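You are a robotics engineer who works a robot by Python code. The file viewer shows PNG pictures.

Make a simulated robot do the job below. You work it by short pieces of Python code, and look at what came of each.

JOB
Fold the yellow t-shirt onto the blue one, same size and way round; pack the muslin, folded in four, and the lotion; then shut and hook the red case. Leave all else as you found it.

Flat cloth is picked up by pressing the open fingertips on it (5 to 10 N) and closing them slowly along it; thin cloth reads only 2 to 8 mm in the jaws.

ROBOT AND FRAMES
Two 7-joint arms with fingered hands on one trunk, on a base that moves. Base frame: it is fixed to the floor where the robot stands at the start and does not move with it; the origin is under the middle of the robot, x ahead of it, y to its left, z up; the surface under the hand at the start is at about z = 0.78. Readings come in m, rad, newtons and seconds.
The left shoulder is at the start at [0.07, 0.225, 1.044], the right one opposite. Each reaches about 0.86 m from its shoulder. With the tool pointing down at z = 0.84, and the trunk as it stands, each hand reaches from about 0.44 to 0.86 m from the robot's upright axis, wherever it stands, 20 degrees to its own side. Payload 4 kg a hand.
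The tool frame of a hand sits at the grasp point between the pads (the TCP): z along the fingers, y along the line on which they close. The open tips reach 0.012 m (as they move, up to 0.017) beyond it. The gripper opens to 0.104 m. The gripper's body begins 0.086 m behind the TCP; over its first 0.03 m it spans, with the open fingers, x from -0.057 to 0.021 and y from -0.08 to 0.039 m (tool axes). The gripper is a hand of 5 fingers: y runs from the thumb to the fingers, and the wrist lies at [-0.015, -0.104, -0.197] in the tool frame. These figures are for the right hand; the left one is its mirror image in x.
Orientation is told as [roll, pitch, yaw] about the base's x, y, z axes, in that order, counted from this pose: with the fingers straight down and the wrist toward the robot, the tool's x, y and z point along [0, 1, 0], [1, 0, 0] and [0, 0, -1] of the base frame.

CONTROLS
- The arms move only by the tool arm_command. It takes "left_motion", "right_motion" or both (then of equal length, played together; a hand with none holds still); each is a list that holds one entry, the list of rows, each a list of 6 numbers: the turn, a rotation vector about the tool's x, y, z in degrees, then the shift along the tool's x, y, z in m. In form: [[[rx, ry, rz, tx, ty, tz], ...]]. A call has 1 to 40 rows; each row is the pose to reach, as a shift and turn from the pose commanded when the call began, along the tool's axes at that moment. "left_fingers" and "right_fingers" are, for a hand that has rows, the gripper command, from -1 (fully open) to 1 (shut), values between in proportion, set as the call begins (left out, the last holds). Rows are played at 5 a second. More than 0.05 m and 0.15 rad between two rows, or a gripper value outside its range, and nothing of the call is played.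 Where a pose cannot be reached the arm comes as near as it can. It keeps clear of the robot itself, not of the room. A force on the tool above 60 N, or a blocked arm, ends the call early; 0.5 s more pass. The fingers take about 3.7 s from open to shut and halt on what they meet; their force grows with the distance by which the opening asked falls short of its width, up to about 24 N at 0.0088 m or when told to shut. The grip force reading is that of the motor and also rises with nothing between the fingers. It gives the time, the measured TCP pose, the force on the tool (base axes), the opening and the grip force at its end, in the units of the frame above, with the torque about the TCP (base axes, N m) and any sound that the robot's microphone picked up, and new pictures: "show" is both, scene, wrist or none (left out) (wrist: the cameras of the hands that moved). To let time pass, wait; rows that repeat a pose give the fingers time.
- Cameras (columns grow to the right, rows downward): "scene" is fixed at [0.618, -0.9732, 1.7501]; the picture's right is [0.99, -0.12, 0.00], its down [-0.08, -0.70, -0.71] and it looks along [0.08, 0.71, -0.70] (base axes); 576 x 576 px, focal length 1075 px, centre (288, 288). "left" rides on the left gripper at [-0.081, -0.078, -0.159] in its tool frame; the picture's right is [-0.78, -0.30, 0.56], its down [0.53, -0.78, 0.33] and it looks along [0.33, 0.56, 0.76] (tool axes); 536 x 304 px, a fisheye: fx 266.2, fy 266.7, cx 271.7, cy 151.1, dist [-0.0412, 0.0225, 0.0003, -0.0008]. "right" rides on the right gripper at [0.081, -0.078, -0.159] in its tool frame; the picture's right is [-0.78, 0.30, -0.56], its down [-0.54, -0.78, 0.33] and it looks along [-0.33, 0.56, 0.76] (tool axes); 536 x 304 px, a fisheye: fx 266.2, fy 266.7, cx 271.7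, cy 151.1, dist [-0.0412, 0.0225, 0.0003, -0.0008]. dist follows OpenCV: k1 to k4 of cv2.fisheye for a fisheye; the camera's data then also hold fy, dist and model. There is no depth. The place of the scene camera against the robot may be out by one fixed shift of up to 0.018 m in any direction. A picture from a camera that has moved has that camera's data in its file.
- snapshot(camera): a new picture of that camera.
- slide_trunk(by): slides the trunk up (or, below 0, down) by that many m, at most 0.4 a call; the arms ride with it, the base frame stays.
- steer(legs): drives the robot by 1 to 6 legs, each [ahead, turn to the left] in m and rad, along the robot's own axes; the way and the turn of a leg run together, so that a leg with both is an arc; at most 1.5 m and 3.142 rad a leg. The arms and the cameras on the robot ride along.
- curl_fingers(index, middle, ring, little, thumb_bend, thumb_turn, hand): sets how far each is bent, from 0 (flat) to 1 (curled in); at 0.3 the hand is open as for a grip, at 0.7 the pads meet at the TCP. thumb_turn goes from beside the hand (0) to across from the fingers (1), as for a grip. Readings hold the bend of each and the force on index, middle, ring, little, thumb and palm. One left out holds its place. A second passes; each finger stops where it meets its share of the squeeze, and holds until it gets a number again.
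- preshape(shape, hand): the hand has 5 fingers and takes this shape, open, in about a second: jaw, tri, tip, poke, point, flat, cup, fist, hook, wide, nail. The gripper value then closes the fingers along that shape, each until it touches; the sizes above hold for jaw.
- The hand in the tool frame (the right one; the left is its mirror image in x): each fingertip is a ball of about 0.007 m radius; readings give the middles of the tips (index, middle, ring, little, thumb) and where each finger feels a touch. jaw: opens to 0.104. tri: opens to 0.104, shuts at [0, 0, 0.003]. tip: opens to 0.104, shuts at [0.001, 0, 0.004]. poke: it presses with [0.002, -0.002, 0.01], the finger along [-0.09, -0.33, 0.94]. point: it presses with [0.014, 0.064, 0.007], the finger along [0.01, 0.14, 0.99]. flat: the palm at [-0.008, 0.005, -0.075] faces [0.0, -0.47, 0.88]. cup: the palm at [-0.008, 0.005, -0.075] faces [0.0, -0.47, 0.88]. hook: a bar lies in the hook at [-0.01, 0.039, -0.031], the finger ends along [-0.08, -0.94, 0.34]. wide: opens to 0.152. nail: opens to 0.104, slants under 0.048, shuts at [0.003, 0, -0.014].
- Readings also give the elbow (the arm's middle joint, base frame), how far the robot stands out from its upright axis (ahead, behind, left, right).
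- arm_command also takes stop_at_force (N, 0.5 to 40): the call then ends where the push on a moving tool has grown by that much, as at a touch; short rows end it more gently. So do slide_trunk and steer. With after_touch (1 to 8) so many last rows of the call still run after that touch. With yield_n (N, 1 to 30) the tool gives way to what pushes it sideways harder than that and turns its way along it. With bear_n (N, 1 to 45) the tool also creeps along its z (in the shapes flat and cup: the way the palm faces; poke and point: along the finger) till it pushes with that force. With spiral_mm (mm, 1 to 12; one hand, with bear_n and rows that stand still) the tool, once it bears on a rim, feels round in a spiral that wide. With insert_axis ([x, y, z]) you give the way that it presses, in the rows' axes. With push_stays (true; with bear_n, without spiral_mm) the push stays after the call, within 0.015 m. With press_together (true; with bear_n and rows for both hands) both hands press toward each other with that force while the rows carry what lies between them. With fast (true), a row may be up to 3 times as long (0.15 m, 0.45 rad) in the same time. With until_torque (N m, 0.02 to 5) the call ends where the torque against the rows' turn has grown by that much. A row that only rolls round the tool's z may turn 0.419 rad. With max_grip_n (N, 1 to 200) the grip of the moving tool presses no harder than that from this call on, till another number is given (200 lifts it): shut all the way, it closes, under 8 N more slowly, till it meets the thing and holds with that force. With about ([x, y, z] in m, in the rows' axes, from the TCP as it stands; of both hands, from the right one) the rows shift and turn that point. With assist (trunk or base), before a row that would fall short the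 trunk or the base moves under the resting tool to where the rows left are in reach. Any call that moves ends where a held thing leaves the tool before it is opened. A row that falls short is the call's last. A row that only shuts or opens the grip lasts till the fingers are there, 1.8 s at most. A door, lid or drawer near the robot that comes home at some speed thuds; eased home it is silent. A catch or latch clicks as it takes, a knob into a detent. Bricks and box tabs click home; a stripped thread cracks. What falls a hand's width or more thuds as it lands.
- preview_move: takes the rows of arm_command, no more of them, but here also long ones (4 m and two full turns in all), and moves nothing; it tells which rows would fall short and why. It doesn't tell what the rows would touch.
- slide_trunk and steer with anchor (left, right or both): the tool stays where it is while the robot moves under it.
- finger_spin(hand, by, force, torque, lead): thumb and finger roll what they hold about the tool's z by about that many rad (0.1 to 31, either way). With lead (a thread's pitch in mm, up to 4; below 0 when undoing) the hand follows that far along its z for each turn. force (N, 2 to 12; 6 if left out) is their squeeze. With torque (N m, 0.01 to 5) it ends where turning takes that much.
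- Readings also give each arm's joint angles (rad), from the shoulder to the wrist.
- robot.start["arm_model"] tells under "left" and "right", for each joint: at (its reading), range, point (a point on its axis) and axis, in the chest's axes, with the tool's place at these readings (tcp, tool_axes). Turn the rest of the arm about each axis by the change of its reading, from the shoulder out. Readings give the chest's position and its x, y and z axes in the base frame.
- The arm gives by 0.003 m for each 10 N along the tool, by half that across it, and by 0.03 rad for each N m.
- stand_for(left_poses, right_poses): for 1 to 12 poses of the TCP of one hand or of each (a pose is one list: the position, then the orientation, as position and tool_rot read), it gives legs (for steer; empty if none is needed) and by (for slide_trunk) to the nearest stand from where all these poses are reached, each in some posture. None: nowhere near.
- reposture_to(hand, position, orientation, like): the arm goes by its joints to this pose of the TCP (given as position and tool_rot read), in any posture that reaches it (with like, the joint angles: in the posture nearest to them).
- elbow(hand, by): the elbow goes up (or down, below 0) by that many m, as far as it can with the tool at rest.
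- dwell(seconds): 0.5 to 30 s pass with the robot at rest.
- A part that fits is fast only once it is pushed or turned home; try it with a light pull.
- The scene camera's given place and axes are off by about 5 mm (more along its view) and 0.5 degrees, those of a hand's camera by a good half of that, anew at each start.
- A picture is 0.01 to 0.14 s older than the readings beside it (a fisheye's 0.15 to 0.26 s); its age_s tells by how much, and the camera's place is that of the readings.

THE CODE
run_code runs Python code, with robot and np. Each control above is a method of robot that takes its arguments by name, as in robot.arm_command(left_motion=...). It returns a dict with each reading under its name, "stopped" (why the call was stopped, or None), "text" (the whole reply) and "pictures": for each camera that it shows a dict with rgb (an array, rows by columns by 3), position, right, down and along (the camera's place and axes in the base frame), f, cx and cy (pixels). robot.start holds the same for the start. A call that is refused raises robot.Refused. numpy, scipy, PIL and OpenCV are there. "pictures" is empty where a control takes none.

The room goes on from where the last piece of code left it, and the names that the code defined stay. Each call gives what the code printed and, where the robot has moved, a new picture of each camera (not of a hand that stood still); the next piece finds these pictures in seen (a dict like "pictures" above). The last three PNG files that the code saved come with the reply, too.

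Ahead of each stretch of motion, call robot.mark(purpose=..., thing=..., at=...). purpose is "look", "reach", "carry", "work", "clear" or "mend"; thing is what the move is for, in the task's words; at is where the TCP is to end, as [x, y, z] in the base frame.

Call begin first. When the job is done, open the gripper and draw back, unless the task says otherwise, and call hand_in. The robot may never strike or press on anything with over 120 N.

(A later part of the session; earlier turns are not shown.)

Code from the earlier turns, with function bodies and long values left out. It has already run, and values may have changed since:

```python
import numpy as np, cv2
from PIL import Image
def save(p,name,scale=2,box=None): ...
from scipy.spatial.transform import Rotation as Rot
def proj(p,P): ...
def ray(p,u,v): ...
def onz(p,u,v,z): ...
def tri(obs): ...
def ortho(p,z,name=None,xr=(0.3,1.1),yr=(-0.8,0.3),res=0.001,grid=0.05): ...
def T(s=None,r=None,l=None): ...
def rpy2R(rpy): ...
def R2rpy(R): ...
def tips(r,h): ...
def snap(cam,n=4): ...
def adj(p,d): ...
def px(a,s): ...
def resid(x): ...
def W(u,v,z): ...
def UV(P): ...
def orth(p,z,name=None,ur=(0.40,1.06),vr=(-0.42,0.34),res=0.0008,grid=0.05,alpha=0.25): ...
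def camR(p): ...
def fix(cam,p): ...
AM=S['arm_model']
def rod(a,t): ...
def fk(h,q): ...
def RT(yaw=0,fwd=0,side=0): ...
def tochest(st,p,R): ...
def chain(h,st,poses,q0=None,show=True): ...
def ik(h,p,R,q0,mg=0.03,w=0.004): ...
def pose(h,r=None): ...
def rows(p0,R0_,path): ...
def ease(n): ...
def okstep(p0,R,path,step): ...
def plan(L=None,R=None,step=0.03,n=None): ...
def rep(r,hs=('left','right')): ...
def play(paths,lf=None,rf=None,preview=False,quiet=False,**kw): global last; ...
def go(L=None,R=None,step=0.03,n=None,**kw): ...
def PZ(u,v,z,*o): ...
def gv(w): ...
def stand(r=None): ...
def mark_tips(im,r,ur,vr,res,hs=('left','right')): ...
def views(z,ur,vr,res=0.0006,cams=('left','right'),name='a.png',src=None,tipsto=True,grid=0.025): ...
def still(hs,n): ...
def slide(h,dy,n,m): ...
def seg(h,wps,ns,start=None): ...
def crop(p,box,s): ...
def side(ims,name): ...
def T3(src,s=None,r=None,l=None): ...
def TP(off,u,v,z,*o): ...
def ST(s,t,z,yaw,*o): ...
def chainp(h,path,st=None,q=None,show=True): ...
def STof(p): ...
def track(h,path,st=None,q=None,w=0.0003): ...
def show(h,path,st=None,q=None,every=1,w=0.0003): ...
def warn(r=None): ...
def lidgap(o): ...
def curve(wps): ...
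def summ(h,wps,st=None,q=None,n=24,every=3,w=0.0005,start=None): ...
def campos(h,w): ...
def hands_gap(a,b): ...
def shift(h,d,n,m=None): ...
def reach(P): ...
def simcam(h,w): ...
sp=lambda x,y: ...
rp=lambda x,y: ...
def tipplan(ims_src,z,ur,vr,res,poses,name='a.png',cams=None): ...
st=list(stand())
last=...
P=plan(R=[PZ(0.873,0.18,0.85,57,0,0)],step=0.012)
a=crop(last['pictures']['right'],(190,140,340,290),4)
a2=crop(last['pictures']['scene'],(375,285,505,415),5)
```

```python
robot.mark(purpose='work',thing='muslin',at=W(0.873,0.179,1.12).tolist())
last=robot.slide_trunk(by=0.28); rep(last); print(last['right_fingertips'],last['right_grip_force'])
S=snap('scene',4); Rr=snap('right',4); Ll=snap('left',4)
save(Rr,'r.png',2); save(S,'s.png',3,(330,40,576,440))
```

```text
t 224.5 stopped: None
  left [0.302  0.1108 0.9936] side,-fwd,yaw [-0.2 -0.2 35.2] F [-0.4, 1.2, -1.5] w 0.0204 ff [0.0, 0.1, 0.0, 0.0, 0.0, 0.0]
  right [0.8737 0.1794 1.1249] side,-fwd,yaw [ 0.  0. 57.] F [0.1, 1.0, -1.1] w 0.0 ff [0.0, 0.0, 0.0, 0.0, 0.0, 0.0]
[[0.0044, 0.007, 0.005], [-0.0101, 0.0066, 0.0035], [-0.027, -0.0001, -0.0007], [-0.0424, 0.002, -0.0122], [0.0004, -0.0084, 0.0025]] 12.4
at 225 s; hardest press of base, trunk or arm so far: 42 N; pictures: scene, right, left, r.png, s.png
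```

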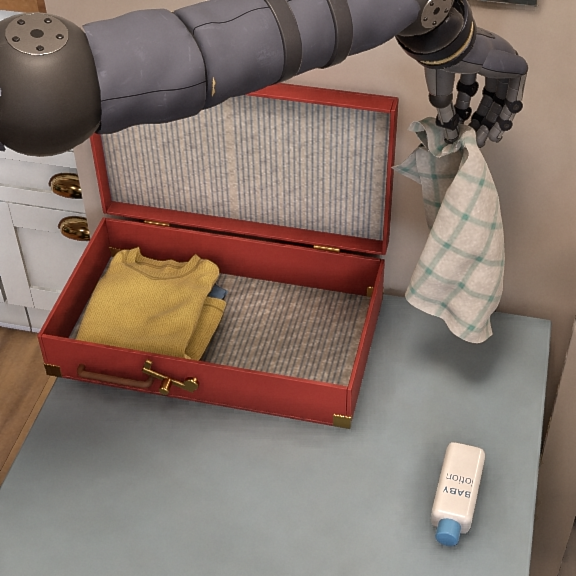

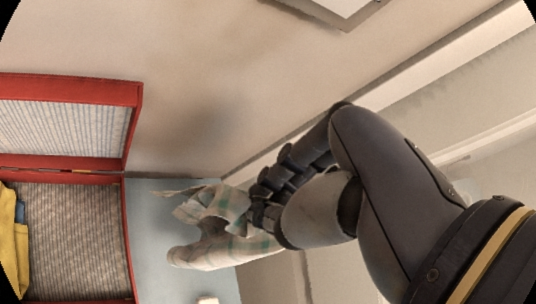

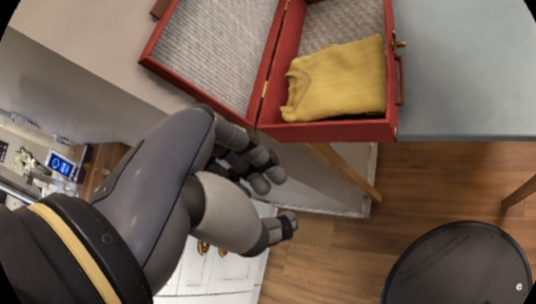

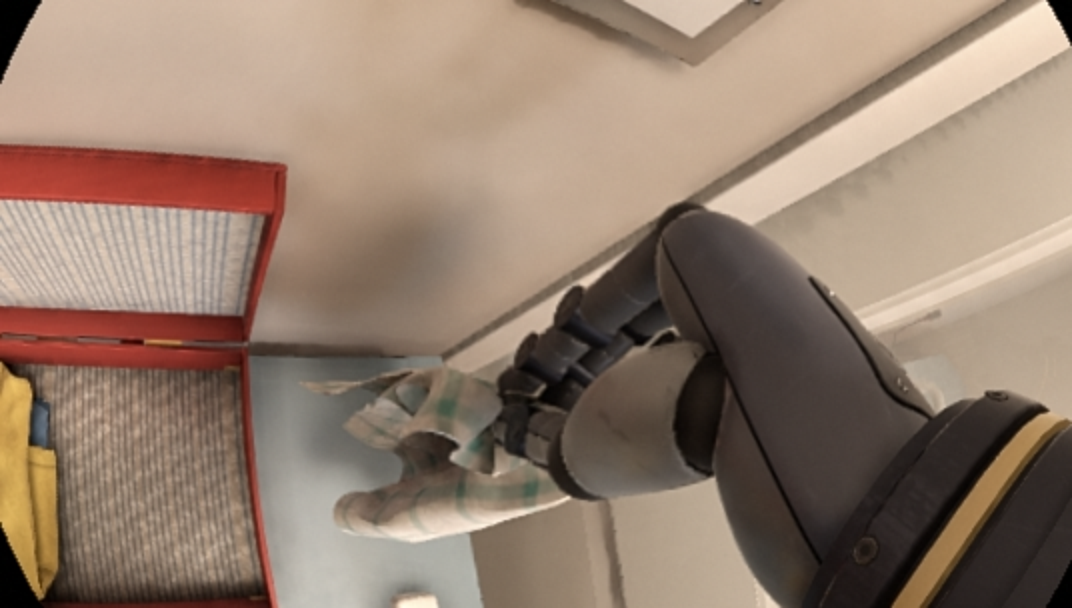

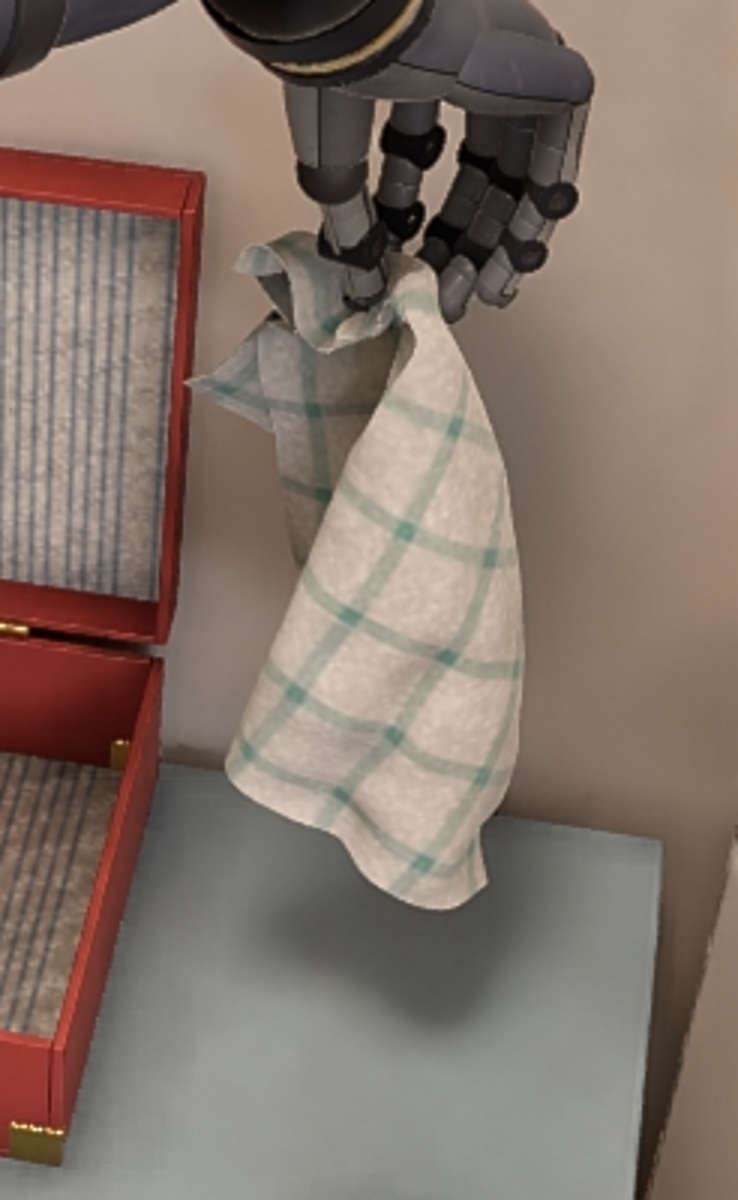

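```python
src={'scene':S,'right':Rr,'left':Ll}; F={c:fix(c,src[c]) for c in src}
sp=lambda x,y:(330+x/3-0.5,40+y/3-0.5); rp=lambda x,y:(x/2-0.5,y/2-0.5)
for k,(a,b) in {'ear':((188,381),(301,384)),'A':((236,266),(345,427)),'low left':((226,770),(335,510))}.items():
    X,res=T3(F,s=sp(*a),r=rp(*b)); print(k,X.round(4),np.round(res,4))
side([crop(Rr,(140,165,300,285),4),crop(S,(385,100,515,220),4)],'r.png')
```

```text
ear [0.808  0.2066 1.048 ] [0.0026 0.0026]
A [0.8172 0.1812 1.1148] [0.0097 0.0097]
low left [0.8413 0.1438 0.9224] [0.001 0.001]
at 225 s; hardest press of base, trunk or arm so far: 42 N; pictures: r.png
```

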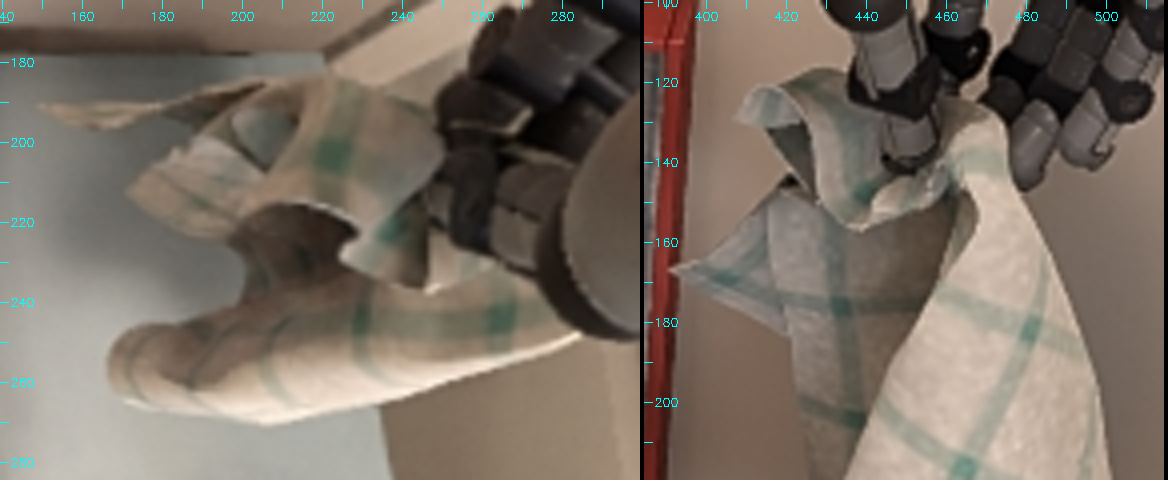

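```python
def RZY(zdir,ydir):
    "tool turn from table-frame directions of its z and (roughly) y"
    z=W(*zdir); z=z/np.linalg.norm(z); y=W(*ydir); y=y-z*(y@z); y/=np.linalg.norm(y); return np.column_stack([np.cross(y,z),y,z])
def dirv(az,el=0): az,el=np.radians([az,el]); return np.array([np.cos(az)*np.cos(el),np.sin(az)*np.cos(el),np.sin(el)])
print(W(1,0,0),W(0,0,1))
pR,RR=pose('right')
ear=W(0.808,0.2066,1.048); earT=RR.T@(ear-pR); print('ear in tool',earT.round(4))
for k,(a,b) in {'top hem':((416,149),(196,188)),'top hem2':((422,145),(212,186))}.items():
    X,res=T3(F,s=a,r=b); print(k,X.round(4),np.round(res,4))
for hd in (5,12,20):
    st=(0.108,-0.127,hd,1.39); print('heading',hd)
    GL=(W(0.69,-0.115,1.05),RZY(dirv(-60,-20),dirv(30)))
    s0=PZ(0.108+0.307*np.cos(np.radians(hd+11)),-0.127+0.307*np.sin(np.radians(hd+11)),0.994,hd-4.6)
    q=summ('left',[(GL[0]-0.08*GL[1][:,2],GL[1]),GL],st=st,start=s0,n=16,every=4)
    qr=summ('right',[PZ(0.70,-0.17,1.13,0)],st=st,start=PZ(0.72,-0.15,1.13,20),n=8,every=4)
    print('  gap',hands_gap(GL,PZ(0.70,-0.17,1.13,0)))
    st2=(0.108,-0.127,hd,1.28)
    summ('left',[PZ(0.68,-0.015,1.06,-10,0,20),PZ(0.72,-0.015,0.93,-10,0,20),PZ(0.56,-0.015,0.81,-10,0,10)],st=st2,q=q,start=GL,n=18,every=3)
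    summ('right',[PZ(0.68,-0.265,1.06,10,0,-20),PZ(0.72,-0.265,0.93,10,0,-20),PZ(0.56,-0.265,0.81,10,0,-10)],st=st2,q=qr,start=PZ(0.70,-0.17,1.05,0),n=18,every=3)
print(AM['left']['rg'].round(2).tolist())
```

```text
[ 0.93969262 -0.34202014  0.        ] [0. 0. 1.]
ear in tool [ 0.07   -0.0129  0.0769]
top hem [0.8363 0.2002 1.0822] [0.002 0.002]
top hem2 [0.8441 0.1982 1.0917] [0.0045 0.0045]
heading 5
  left (e0.000 m0.12 g0.10) (e0.000 m0.29 g0.07) (e0.000 m0.52 g0.09) (e0.000 m0.47 g0.16) | q [ 0.15  0.07 -0.5   1.66  0.02 -0.46  1.47] el [0.22 0.12 1.07]
  right (e0.000 m0.68 g0.42) (e0.000 m0.55 g0.41) | q [ 1.28  0.55 -1.39  1.78  0.71 -1.46  1.3 ] el [ 0.49 -0.48  1.31]
  gap 0.07459083555584714
  left (e0.000 m0.52 g0.07) (e0.000 m0.52 g0.00) (e0.000 m0.37 g-0.01) (e0.000 m0.32 g0.00) (e0.000 m0.68 g0.02) (e0.000 m0.67 g-0.01) | q [ 0.63  0.51 -1.36  1.84  0.08 -1.31  1.05] el [0.32 0.26 1.04]
  right (e0.000 m0.47 g0.44) (e0.000 m0.45 g0.45) (e0.000 m0.62 g0.45) (e0.000 m0.75 g0.46) (e0.000 m0.73 g0.47) (e0.000 m0.53 g0.49) | q [ 0.83  0.79 -1.65  1.99  0.12 -1.27  1.41] el [ 0.4  -0.55  1.11]
heading 12
  left (e0.000 m0.14 g0.12) (e0.000 m0.34 g0.08) (e0.000 m0.61 g0.10) (e0.000 m0.40 g0.16) | q [ 0.22 -0.   -0.59  1.55  0.07 -0.44  1.41] el [0.22 0.11 1.07]
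  right (e0.000 m0.66 g0.42) (e0.000 m0.52 g0.41) | q [ 1.24  0.73 -1.35  1.9   0.71 -1.49  1.35] el [ 0.51 -0.48  1.31]
  gap 0.07459083555584714
  left (e0.000 m0.56 g0.08) (e0.000 m0.63 g0.01) (e0.000 m0.44 g0.00) (e0.000 m0.40 g0.01) (e0.000 m0.55 g0.03) (e0.000 m0.74 g0.01) | q [ 0.72  0.39 -1.45  1.75  0.12 -1.27  1.02] el [0.31 0.26 1.05]
  right (e0.000 m0.44 g0.44) (e0.000 m0.41 g0.45) (e0.000 m0.59 g0.45) (e0.000 m0.72 g0.46) (e0.000 m0.64 g0.47) (e0.000 m0.45 g0.49) | q [ 0.77  0.93 -1.63  2.06  0.08 -1.29  1.49] el [ 0.42 -0.55  1.13]
heading 20
  left (e0.000 m0.18 g0.13) (e0.000 m0.41 g0.09) (e0.000 m0.58 g0.11) (e0.000 m0.32 g0.17) | q [ 0.3  -0.09 -0.71  1.43  0.13 -0.41  1.35] el [0.21 0.11 1.08]
  right (e0.000 m0.54 g0.42) (e0.000 m0.49 g0.41) | q [ 1.2   0.94 -1.32  2.02  0.71 -1.5   1.41] el [ 0.52 -0.49  1.32]
  gap 0.07459083555584714
  left (e0.000 m0.46 g0.09) (e0.000 m0.55 g0.02) (e0.000 m0.51 g0.01) (e0.000 m0.41 g0.03) (e0.000 m0.36 g0.06) (e0.000 m0.65 g0.03) | q [ 0.8   0.25 -1.55  1.64  0.18 -1.21  1.  ] el [0.3  0.25 1.05]
  right (e0.000 m0.37 g0.44) (e0.000 m0.33 g0.45) (e0.000 m0.51 g0.45) (e0.000 m0.61 g0.46) (e0.000 m0.54 g0.47) (e0.000 m0.38 g0.49) | q [ 0.68  1.08 -1.6   2.13  0.03 -1.3   1.61] el [ 0.45 -0.54  1.14]
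[[-1.15, 2.97], [-0.4, 2.57], [-2.57, 2.57], [0.03, 2.51], [-2.86, 2.86], [-2.01, 2.01], [-3.0, 3.0]]
at 225 s; hardest press of base, trunk or arm so far: 42 N; pictures: none, as the robot has not moved
```

```python
def after(st,ahead,turn):
    a0=np.radians(st[2]); t=np.radians(turn)
    c=ahead*(np.sinc(t/2/np.pi))
    return (st[0]+c*np.cos(a0+t/2),st[1]+c*np.sin(a0+t/2),st[2]+turn,st[3])
def ride(w,st0,st1):
    "where a pose goes when the base goes from st0 to st1"
    Rz=Rot.from_euler('z',np.radians(st1[2]-st0[2])).as_matrix()
    return (W(st1[0],st1[1],st1[3])+Rz@(w[0]-W(st0[0],st0[1],st0[3])),Rz@w[1])
for ah,tn in ((-0.07,-23),(-0.10,-23),(-0.07,-16),(-0.12,-28)):
    st=after(stand(),ah,tn); print('stand',np.round(st,3))
    GR=PZ(0.66,-0.19,1.13,5); GL=(W(0.655,-0.135,1.055),RZY(dirv(-55,-20),dirv(35)))
    s0=ride(pose('left'),stand(),st); print('  pre-turn right',UV(ride(GR,st,stand())[0]).round(3),'left after',UV(s0[0]).round(3))
    q=summ('left',[(GL[0]-0.08*GL[1][:,2],GL[1]),GL],st=st,start=s0,n=16,every=4)
    qr=summ('right',[GR],st=st,start=PZ(0.70,-0.15,1.13,20),n=8,every=4)
    st2=(*st[:3],1.28)
    summ('left',[PZ(0.62,-0.04,1.06,-5,0,-15),PZ(0.68,-0.04,0.93,-5,0,-15),PZ(0.54,-0.04,0.81,-5,0,-5)],st=st2,q=q,start=GL,n=18,every=3)
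    summ('right',[PZ(0.62,-0.28,1.06,10,0,15),PZ(0.68,-0.28,0.93,10,0,15),PZ(0.54,-0.28,0.81,10,0,5)],st=st2,q=qr,start=PZ(0.66,-0.19,1.05,5),n=18,every=3)
```

```text
stand [ 0.047 -0.16  16.824  1.394]
  pre-turn right [0.684 0.085 1.13 ] left after [ 0.318 -0.017  0.994]
  left (e0.000 m0.17 g0.19) (e0.000 m0.39 g0.15) (e0.000 m0.58 g0.17) (e0.000 m0.30 g0.22) | q [ 0.29 -0.1  -0.62  1.41 -0.05 -0.42  1.5 ] el [0.17 0.06 1.09]
  right (e0.000 m0.72 g0.43) (e0.000 m0.60 g0.44) | q [ 1.23  0.83 -1.34  1.88  0.73 -1.41  1.27] el [ 0.46 -0.51  1.32]
  left (e0.000 m0.52 g0.13) (e0.000 m0.68 g0.07) (e0.000 m0.69 g0.04) (e0.000 m0.60 g0.05) (e0.000 m0.55 g0.07) (e0.000 m0.73 g0.10) | q [ 0.67  0.33 -1.25  1.56  0.31 -1.01  0.9 ] el [0.22 0.22 1.03]
  right (e0.000 m0.43 g0.52) (e0.000 m0.43 g0.59) (e0.000 m0.66 g0.59) (e0.000 m0.78 g0.58) (e0.000 m0.70 g0.57) (e0.000 m0.52 g0.55) | q [ 0.55  1.08 -1.32  1.99  0.15 -0.93  1.51] el [ 0.35 -0.6   1.13]
stand [ 0.021 -0.174 16.824  1.394]
  pre-turn right [0.703 0.108 1.13 ] left after [ 0.292 -0.031  0.994]
  left (e0.000 m0.20 g0.21) (e0.000 m0.46 g0.16) (e0.000 m0.57 g0.17) (e0.000 m0.30 g0.23) | q [ 0.37 -0.11 -0.6   1.31  0.04 -0.38  1.45] el [0.16 0.06 1.1 ]
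  right (e0.000 m0.76 g0.43) (e0.000 m0.64 g0.44) | q [ 1.26  0.76 -1.36  1.76  0.74 -1.37  1.23] el [ 0.45 -0.5   1.32]
  left (e0.000 m0.52 g0.14) (e0.000 m0.67 g0.08) (e0.000 m0.67 g0.06) (e0.000 m0.57 g0.07) (e0.000 m0.51 g0.10) (e0.000 m0.71 g0.12) | q [ 0.71  0.31 -1.23  1.47  0.37 -0.96  0.83] el [0.2  0.2  1.04]
  right (e0.000 m0.54 g0.52) (e0.000 m0.53 g0.59) (e0.000 m0.76 g0.59) (e0.000 m0.88 g0.58) (e0.000 m0.79 g0.57) (e0.000 m0.60 g0.55) | q [ 0.6   1.02 -1.31  1.91  0.22 -0.92  1.45] el [ 0.34 -0.6   1.13]
stand [ 0.049 -0.164 23.824  1.394]
  pre-turn right [0.703 0.016 1.13 ] left after [0.301 0.011 0.994]
  left (e0.000 m0.21 g0.20) (e0.000 m0.46 g0.16) (e0.000 m0.50 g0.17) (e0.000 m0.23 g0.23) | q [ 0.35 -0.17 -0.72  1.3   0.   -0.38  1.46] el [0.17 0.06 1.1 ]
  right (e0.000 m0.63 g0.43) (e0.000 m0.52 g0.44) | q [ 1.18  1.01 -1.31  1.99  0.73 -1.42  1.33] el [ 0.48 -0.51  1.33]
  left (e0.000 m0.44 g0.14) (e0.000 m0.58 g0.07) (e0.000 m0.57 g0.05) (e0.000 m0.46 g0.06) (e0.000 m0.40 g0.09) (e0.000 m0.61 g0.11) | q [ 0.77  0.21 -1.38  1.46  0.37 -0.96  0.88] el [0.21 0.21 1.05]
  right (e0.000 m0.33 g0.52) (e0.000 m0.35 g0.59) (e0.000 m0.57 g0.59) (e0.000 m0.68 g0.58) (e0.000 m0.61 g0.57) (e0.000 m0.45 g0.55) | q [ 0.5   1.21 -1.36  2.06  0.06 -0.92  1.7 ] el [ 0.39 -0.59  1.16]
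stand [ 1.0000e-03 -1.7900e-01  1.1824e+01  1.3940e+00]
  pre-turn right [0.695 0.172 1.13 ] left after [ 0.284 -0.06   0.994]
  left (e0.000 m0.20 g0.22) (e0.000 m0.46 g0.16) (e0.000 m0.63 g0.17) (e0.000 m0.34 g0.23) | q [ 0.38 -0.06 -0.52  1.32  0.05 -0.39  1.44] el [0.16 0.06 1.09]
  right (e0.000 m0.82 g0.43) (e0.000 m0.70 g0.44) | q [ 1.31  0.59 -1.4   1.59  0.77 -1.31  1.16] el [ 0.42 -0.49  1.32]
  left (e0.000 m0.58 g0.15) (e0.000 m0.74 g0.09) (e0.000 m0.75 g0.06) (e0.000 m0.65 g0.08) (e0.000 m0.58 g0.10) (e0.000 m0.77 g0.12) | q [ 0.67  0.37 -1.13  1.47  0.37 -0.96  0.81] el [0.2  0.2  1.04]
  right (e0.000 m0.69 g0.52) (e0.000 m0.68 g0.59) (e0.000 m0.92 g0.59) (e0.000 m1.05 g0.58) (e0.000 m0.94 g0.57) (e0.000 m0.72 g0.55) | q [ 0.69  0.88 -1.32  1.8   0.3  -0.91  1.31] el [ 0.31 -0.59  1.11]
at 225 s; hardest press of base, trunk or arm so far: 42 N; pictures: none, as the robot has not moved
```

```python
P0=robot.start['pictures']
print({c:(UV(P0[c]['position']).round(2),UV(np.array(P0[c]['along'])).round(2)) for c in P0})
side([crop(P0['left'],(0,0,536,304),1),crop(P0['right'],(0,0,536,304),1)],'a.png')
orth(fix('left',Ll),0.0,'b.png',ur=(-0.4,1.2),vr=(-1.2,0.6),res=0.002,grid=0.2)
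orth(fix('right',P0['right']),0.0,'c.png',ur=(-0.4,1.6),vr=(-1.4,0.6),res=0.0025,grid=0.2)
```

```text
{'scene': (array([ 0.91, -0.7 ,  1.75]), array([-0.16,  0.69, -0.7 ])), 'right': (array([ 0.39, -0.14,  1.13]), array([ 0.63, -0.13, -0.77])), 'left': (array([0.53, 0.09, 1.15]), array([ 0.41,  0.5 , -0.76]))}
at 225 s; hardest press of base, trunk or arm so far: 42 N; pictures: a.png, b.png, c.png
```

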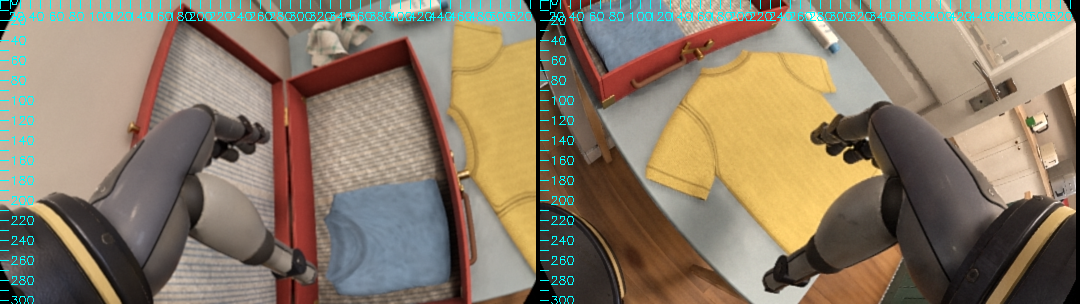

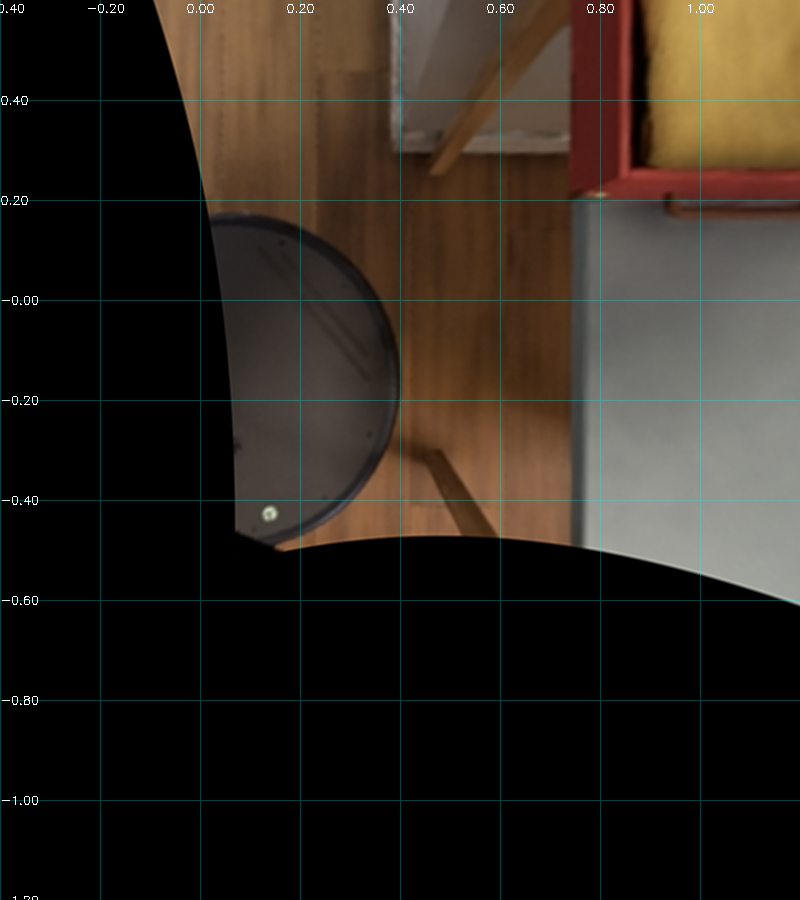

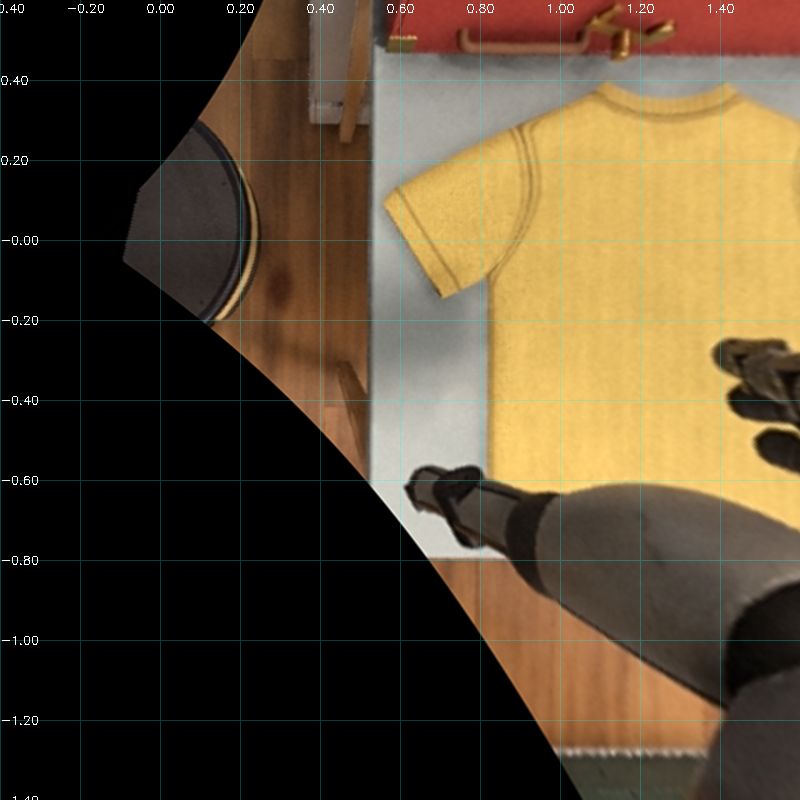

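```python
st1=after(stand(),-0.10,-23)
GR=PZ(0.665,-0.19,1.15,5); pre=ride(GR,st1,stand())
robot.mark(purpose='carry',thing='muslin',at=GR[0].tolist())
P=plan(R=[PZ(0.81,0.14,1.148,45),pre],step=0.02); print(len(P['right'])); show('right',P['right'],every=4)
if reach(P):
    play(P)
    last=robot.steer(legs=[[-0.10,float(np.radians(-23))]]); rep(last); print(stand(),last['right_fingertips'])
    last=robot.dwell(seconds=1.0)
    S=snap('scene',4); Rr=snap('right',4); Ll=snap('left',4)
    save(Rr,'r.png',2); save(Ll,'l.png',2); save(S,'s.png',2)
```

```text
10
right err 0.000 mg 1.05 [ 1.42  0.66 -1.46  1.2   1.15 -0.96  0.51] el [ 0.63 -0.23  1.35] wr [0.76 0.06 1.34] lidgap 0.165
right err 0.000 mg 0.77 [ 1.4   0.77 -1.48  1.65  0.88 -1.23  1.11] el [ 0.63 -0.26  1.35] wr [0.65 0.05 1.35] lidgap 0.175
t 227.2 stopped: None
  right [0.7064 0.1087 1.1509] side,-fwd,yaw [-0.4  0.  28.1] F [2.1, 1.2, -0.3] w 0.0 ff [0.0, 0.1, 0.0, 0.0, 0.0, 0.0]
t 229.7 stopped: None
  left [ 0.2914 -0.03    0.9943] side,-fwd,yaw [-0.2 -0.2 12.8] F [-1.7, 1.9, -0.6] w 0.0204 ff [0.1, 0.1, 0.0, 0.0, 0.0, 0.0]
  right [ 0.6651 -0.1854  1.1507] side,-fwd,yaw [-0.2  0.   5.4] F [0.9, 0.2, 0.3] w 0.0 ff [0.0, 0.0, 0.2, 0.0, 0.0, 0.0]
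(np.float64(0.02), np.float64(-0.1739), np.float64(17.02061946531972), 1.3934) [[0.0049, 0.0058, 0.0049], [-0.0101, 0.0066, 0.0035], [-0.027, -0.0001, -0.0007], [-0.0424, 0.002, -0.0122], [-0.0007, -0.0075, 0.0029]]
at 233 s; hardest press of base, trunk or arm so far: 42 N; pictures: scene, right, left, r.png, l.png, s.png
```

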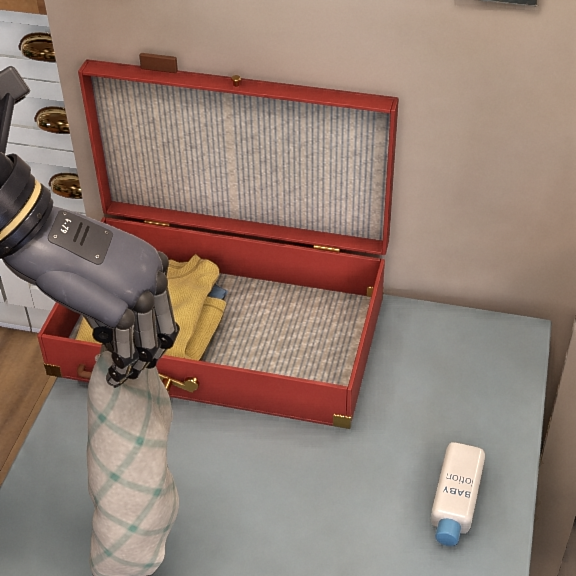

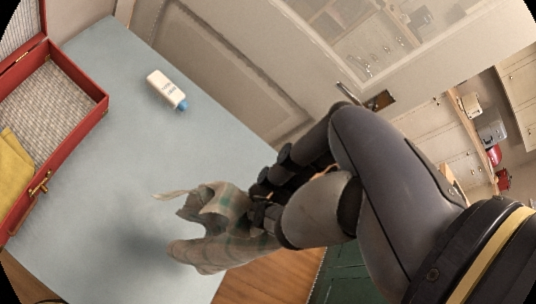

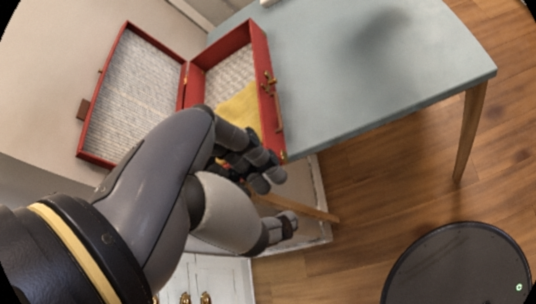

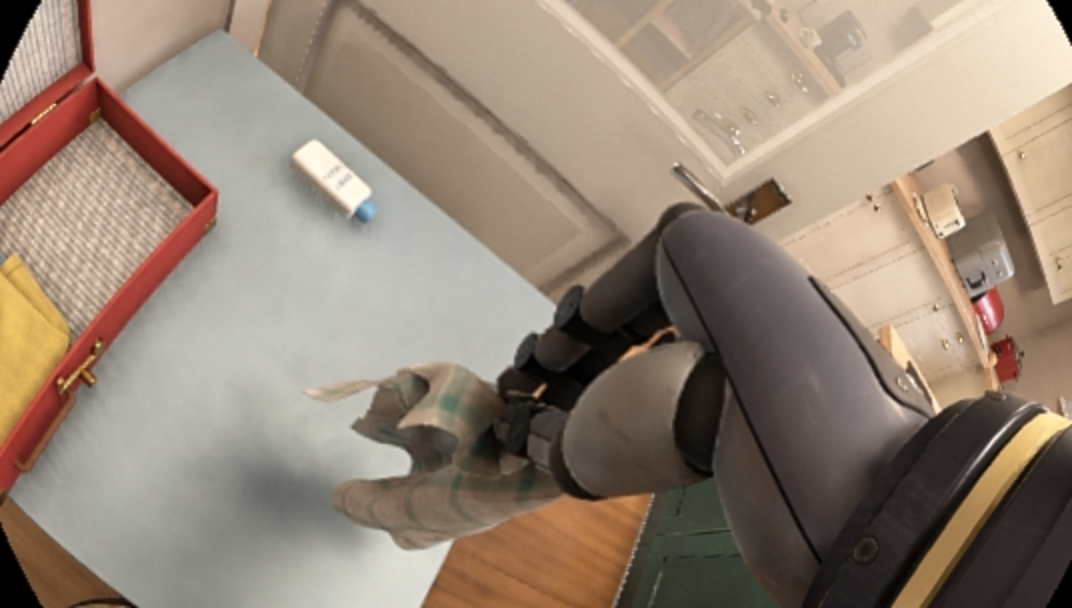

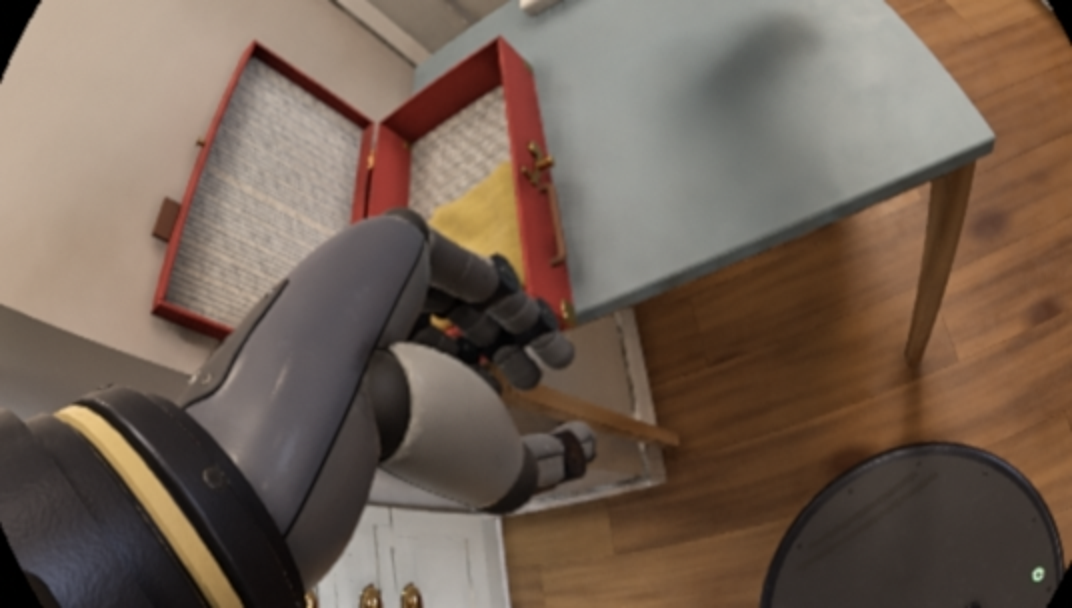

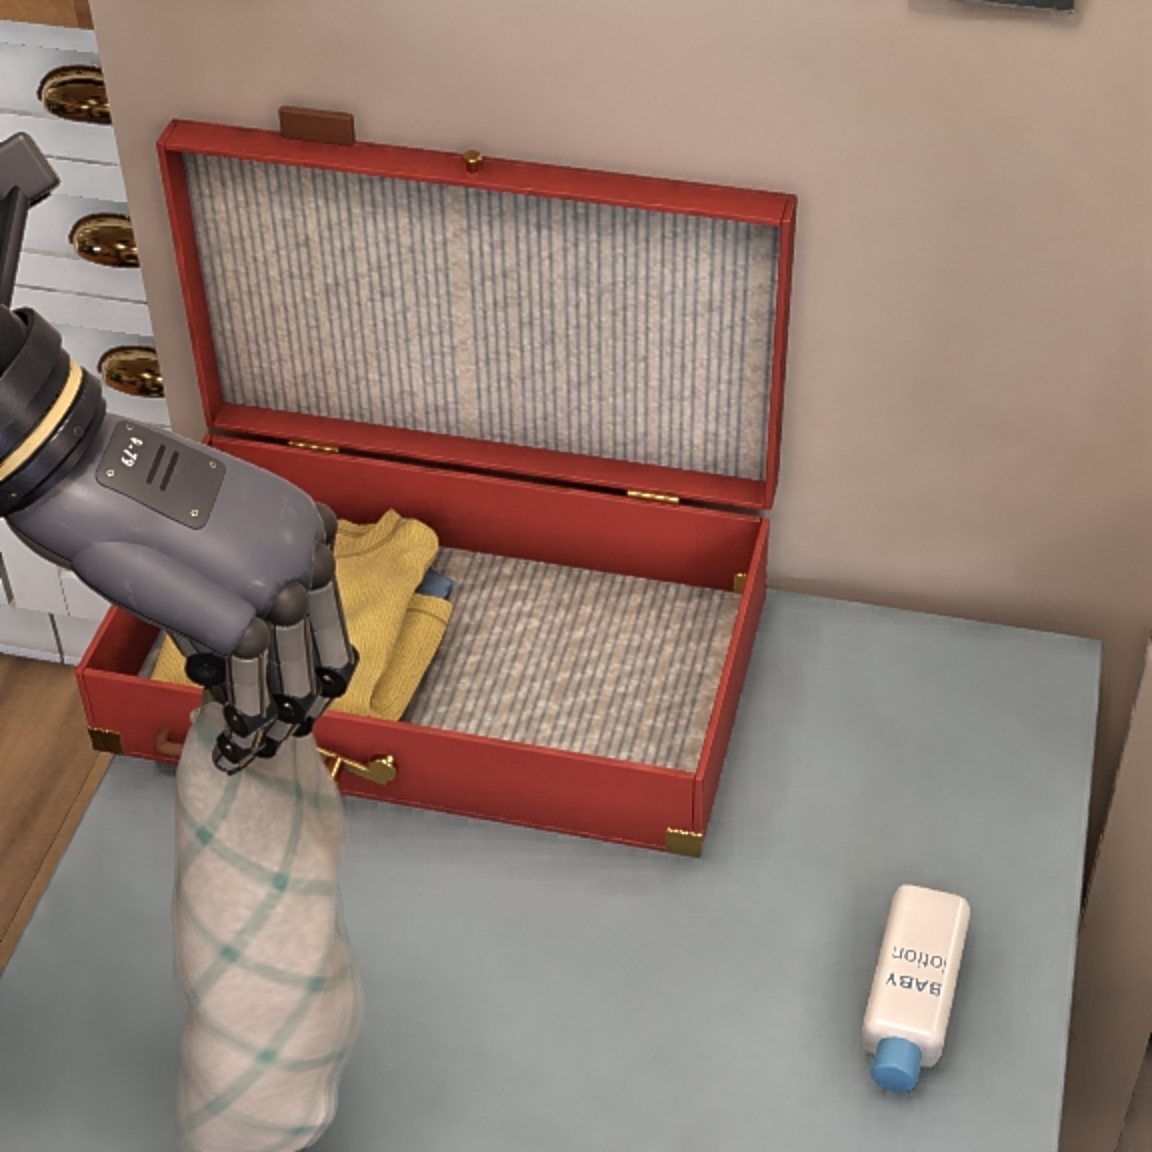

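```python
pR,RR=pose('right'); earW=pR+RR@earT; print(UV(earW).round(3))
RL=RZY(dirv(-62,-12),dirv(28)); 
GL=(earW+RL[:,2]*0.018,RL); preL=(earW-RL[:,2]*0.07,RL)
robot.mark(purpose='reach',thing='muslin',at=GL[0].tolist())
mid=(W(0.47,-0.0,1.045),RZY(dirv(-45,-55),dirv(22)))
P=plan(L=[mid,preL],step=0.035); print(len(P['left'])); show('left',P['left'],every=2)
print([round(hands_gap(w,pose('right')),3) for w in P['left'][::2]], hands_gap(GL,pose('right')))
print(proj(simcam('left',preL),earW), reach(P))
```

```text
[ 0.646 -0.117  1.074]
14
left err 0.000 mg 0.17 [ 0.11  0.51 -1.    2.34 -0.2  -1.53  1.1 ] el [0.02 0.21 1.1 ] wr [ 0.21 -0.01  1.19] lidgap 0.257
left err 0.000 mg 0.25 [ 0.15  0.51 -0.87  2.27 -0.1  -1.33  1.19] el [0.03 0.22 1.1 ] wr [0.25 0.02 1.19] lidgap 0.223
left err 0.000 mg 0.37 [ 0.17  0.47 -0.76  2.15 -0.07 -1.1   1.3 ] el [0.04 0.21 1.1 ] wr [0.29 0.04 1.18] lidgap 0.194
left err 0.000 mg 0.53 [ 0.23  0.44 -0.69  1.99  0.1  -0.84  1.37] el [0.07 0.21 1.1 ] wr [0.33 0.07 1.17] lidgap 0.157
left err 0.000 mg 0.72 [ 0.32  0.38 -0.69  1.79  0.29 -0.59  1.39] el [0.1 0.2 1.1] wr [0.38 0.08 1.15] lidgap 0.133
left err 0.000 mg 0.73 [ 0.39  0.33 -0.73  1.62  0.44 -0.38  1.4 ] el [0.12 0.19 1.11] wr [0.41 0.08 1.13] lidgap 0.127
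left err 0.000 mg 0.70 [ 0.45  0.3  -0.78  1.51  0.54 -0.23  1.42] el [0.14 0.18 1.11] wr [0.43 0.07 1.11] lidgap 0.127
[0.3, 0.265, 0.219, 0.187, 0.165, 0.154, 0.137] 0.07630525627065865
[317.31370549 211.80310254] True
at 233 s; hardest press of base, trunk or arm so far: 42 N; pictures: scene
```

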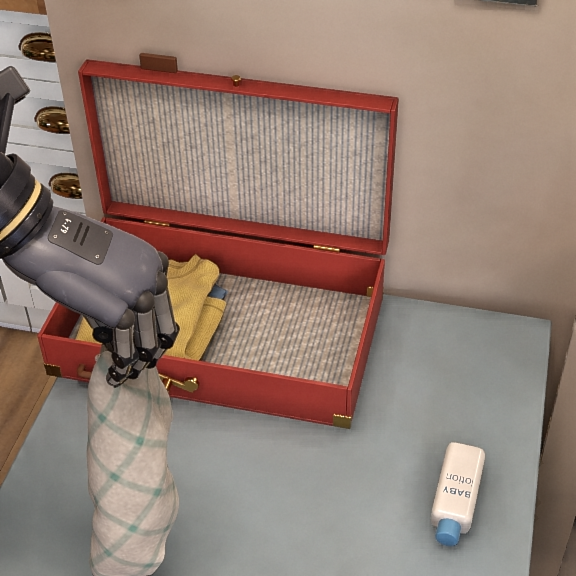

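```python
play(P,lf=gv(0.036),max_grip_n=12)
S=snap('scene',3); Rr=snap('right',4); Ll=snap('left',4)
save(Ll,'l.png',2); save(Rr,'r.png',2)
side([crop(Ll,(230,110,440,304),3),crop(Rr,(100,140,300,304),3)],'a.png')
```

```text
t 236.1 stopped: None
  left [ 0.6139 -0.0574  1.0881] side,-fwd,yaw [-77.8   0.1  28. ] F [0.1, -0.4, -0.8] w 0.0335 ff [0.0, 0.1, 0.1, 0.0, 0.0, 0.0]
at 236 s; hardest press of base, trunk or arm so far: 42 N; pictures: scene, left, l.png, r.png, a.png
```

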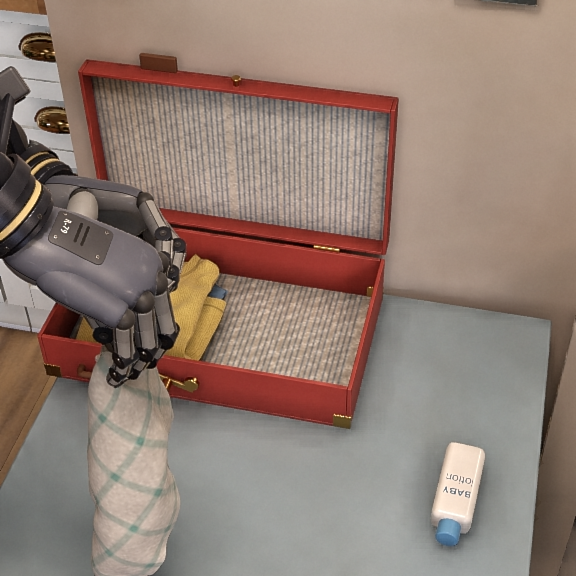

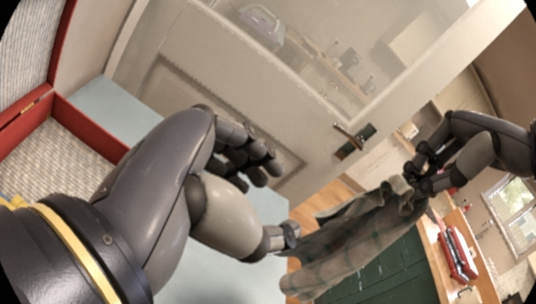

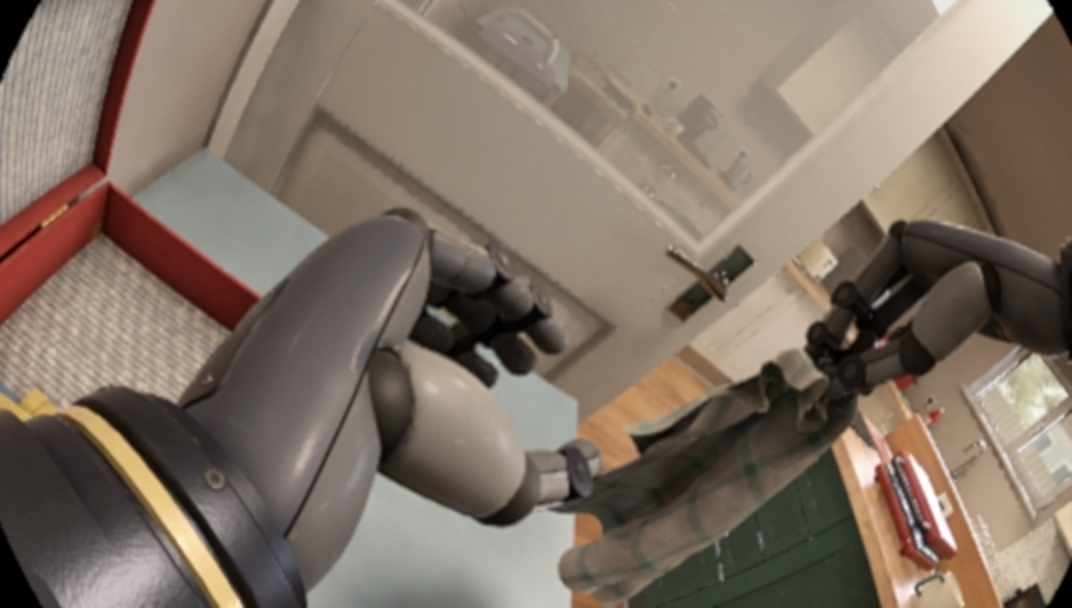

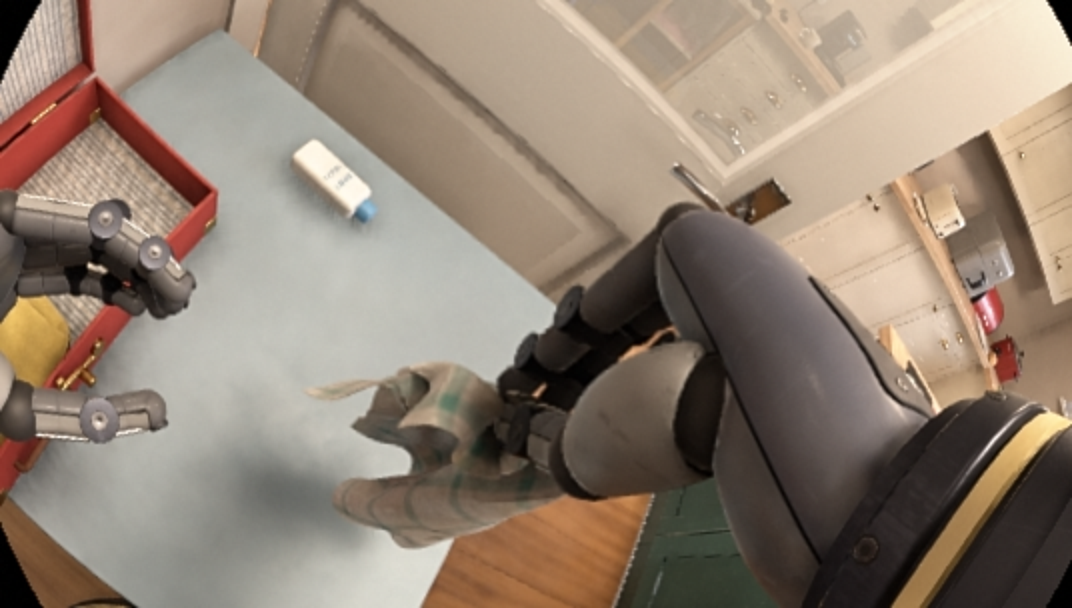

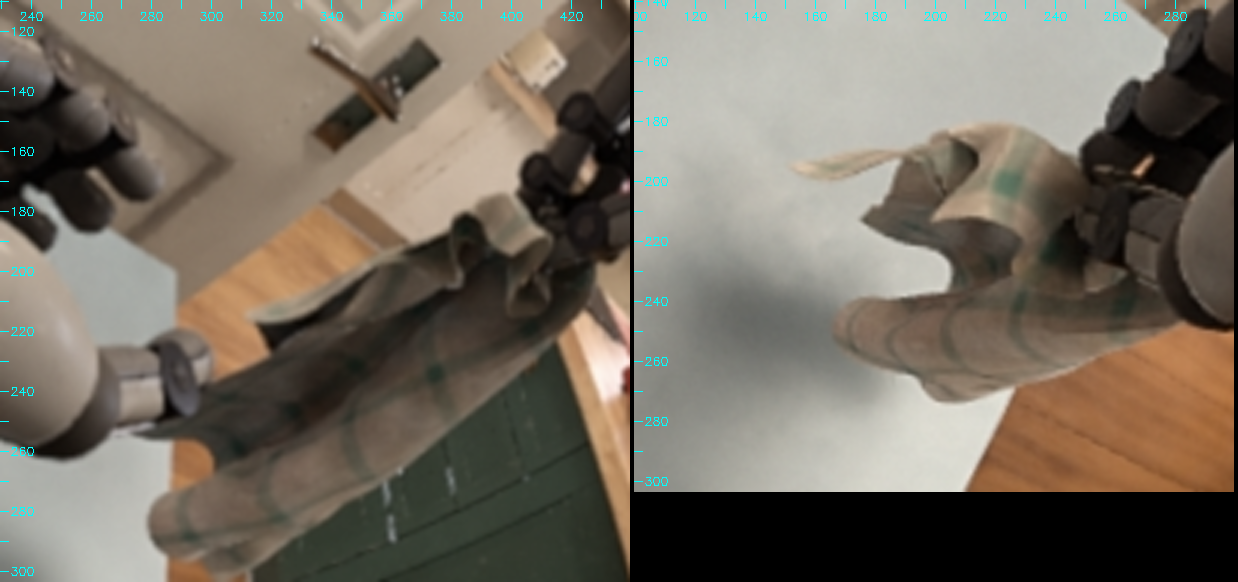

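```python
src={'scene':S,'right':Rr,'left':Ll}; F={c:fix(c,src[c]) for c in src}
pL,RLm=pose('left')
for k,(r_,l_) in {'ear tip':((151.5,195),(312,214.5)),'low corner':((175,211),(272,254)),'lowleft':((165,250),(278,283))}.items():
    X,res=T3(F,r=r_,l=l_); print(k,X.round(4),np.round(res,4),'in left tool',(RLm.T@(W(*X)-pL)).round(4))
print('predicted',UV(earW).round(4))
from PIL import ImageDraw
def dots(p,box,s,pts,col='red',r=3):
    im=crop(p,box,s); im=im if isinstance(im,Image.Image) else Image.fromarray(im); d=ImageDraw.Draw(im)
    for P_ in pts:
        x,y=proj(p,P_); x=(x+0.5-box[0])*s; y=(y+0.5-box[1])*s; d.ellipse([x-r,y-r,x+r,y+r],outline=col)
    return im
print(type(crop(Ll,(0,0,10,10),1)))
T_=np.vstack([tips(last,'left'),tips(last,'right'),earW])
side([dots(F['left'],(230,130,440,280),3,T_),dots(F['right'],(40,110,280,260),3,T_)],'a.png')
save(Ll,'l.png',8,(295,165,425,255))
```

```text
ear tip [ 0.6439 -0.118   1.0663] [0.0014 0.0014] in left tool [ 0.007  -0.0019  0.0707]
low corner [ 0.6731 -0.162   0.949 ] [0.0011 0.0011] in left tool [0.1106 0.0034 0.1468]
lowleft [ 0.6224 -0.1722  0.9578] [0.0049 0.0049] in left tool [ 0.1052 -0.0461  0.1305]
predicted [ 0.6456 -0.1173  1.0737]
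<class 'numpy.ndarray'>
Traceback (most recent call last):
  File "code105", line 14, in <module>
    side([dots(F['left'],(230,130,440,280),3,T_),dots(F['right'],(40,110,280,260),3,T_)],'a.png')
    ~~~~^^^^^^^^^^^^^^^^^^^^^^^^^^^^^^^^^^^^^^^^^^^^^^^^^^^^^^^^^^^^^^^^^^^^^^^^^^^^^^^^^^^^^^^^^
  File "code24", line 13, in side
    H=max(i.shape[0] for i in ims); Image.fromarray(np.hstack([np.pad(i,((0,H-i.shape[0]),(0,4),(0,0))) for i in ims])).save(name)
  File "code24", line 13, in <genexpr>
    H=max(i.shape[0] for i in ims); Image.fromarray(np.hstack([np.pad(i,((0,H-i.shape[0]),(0,4),(0,0))) for i in ims])).save(name)
          ^^^^^^^
AttributeError: 'Image' object has no attribute 'shape'. Did you mean: 'save'?
at 236 s; hardest press of base, trunk or arm so far: 42 N; pictures: none, as the robot has not moved
```

```python
def dots(p,box,s,pts,col='red',r=3):
    im=Image.fromarray(crop(p,box,s)); d=ImageDraw.Draw(im)
    for P_ in pts:
        x,y=proj(p,P_); x=(x+0.5-box[0])*s; y=(y+0.5-box[1])*s; d.ellipse([x-r,y-r,x+r,y+r],outline=col)
    return np.array(im)
earW=W(0.6439,-0.118,1.0663)
GL=(earW+RL[:,2]*0.020+RL[:,1]*0.002+RL[:,0]*-0.002,RL)
def tipsat(h,w,wd):
    s=1 if h=='right' else -1; y=wd/2+0.008
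    return np.array([w[0]+w[1]@np.array(t) for t in ((0.006*s,y,0.004),(-0.011*s,y,0.004),(-0.028*s,y,0),(0,-y,0.003))])
T_=np.vstack([tips(last,'left'),tips(last,'right'),earW,tipsat('left',GL,0.026)])
side([dots(F['left'],(230,130,440,280),3,T_),dots(F['right'],(40,110,280,260),3,T_)],'a.png')
g=Ll['rgb'].astype(float)/255; Lb=dict(Ll); Lb['rgb']=(255*g**0.6).astype(np.uint8)
save(Lb,'l.png',8,(295,165,425,255))
```

```text
at 236 s; hardest press of base, trunk or arm so far: 42 N; pictures: a.png, l.png
```

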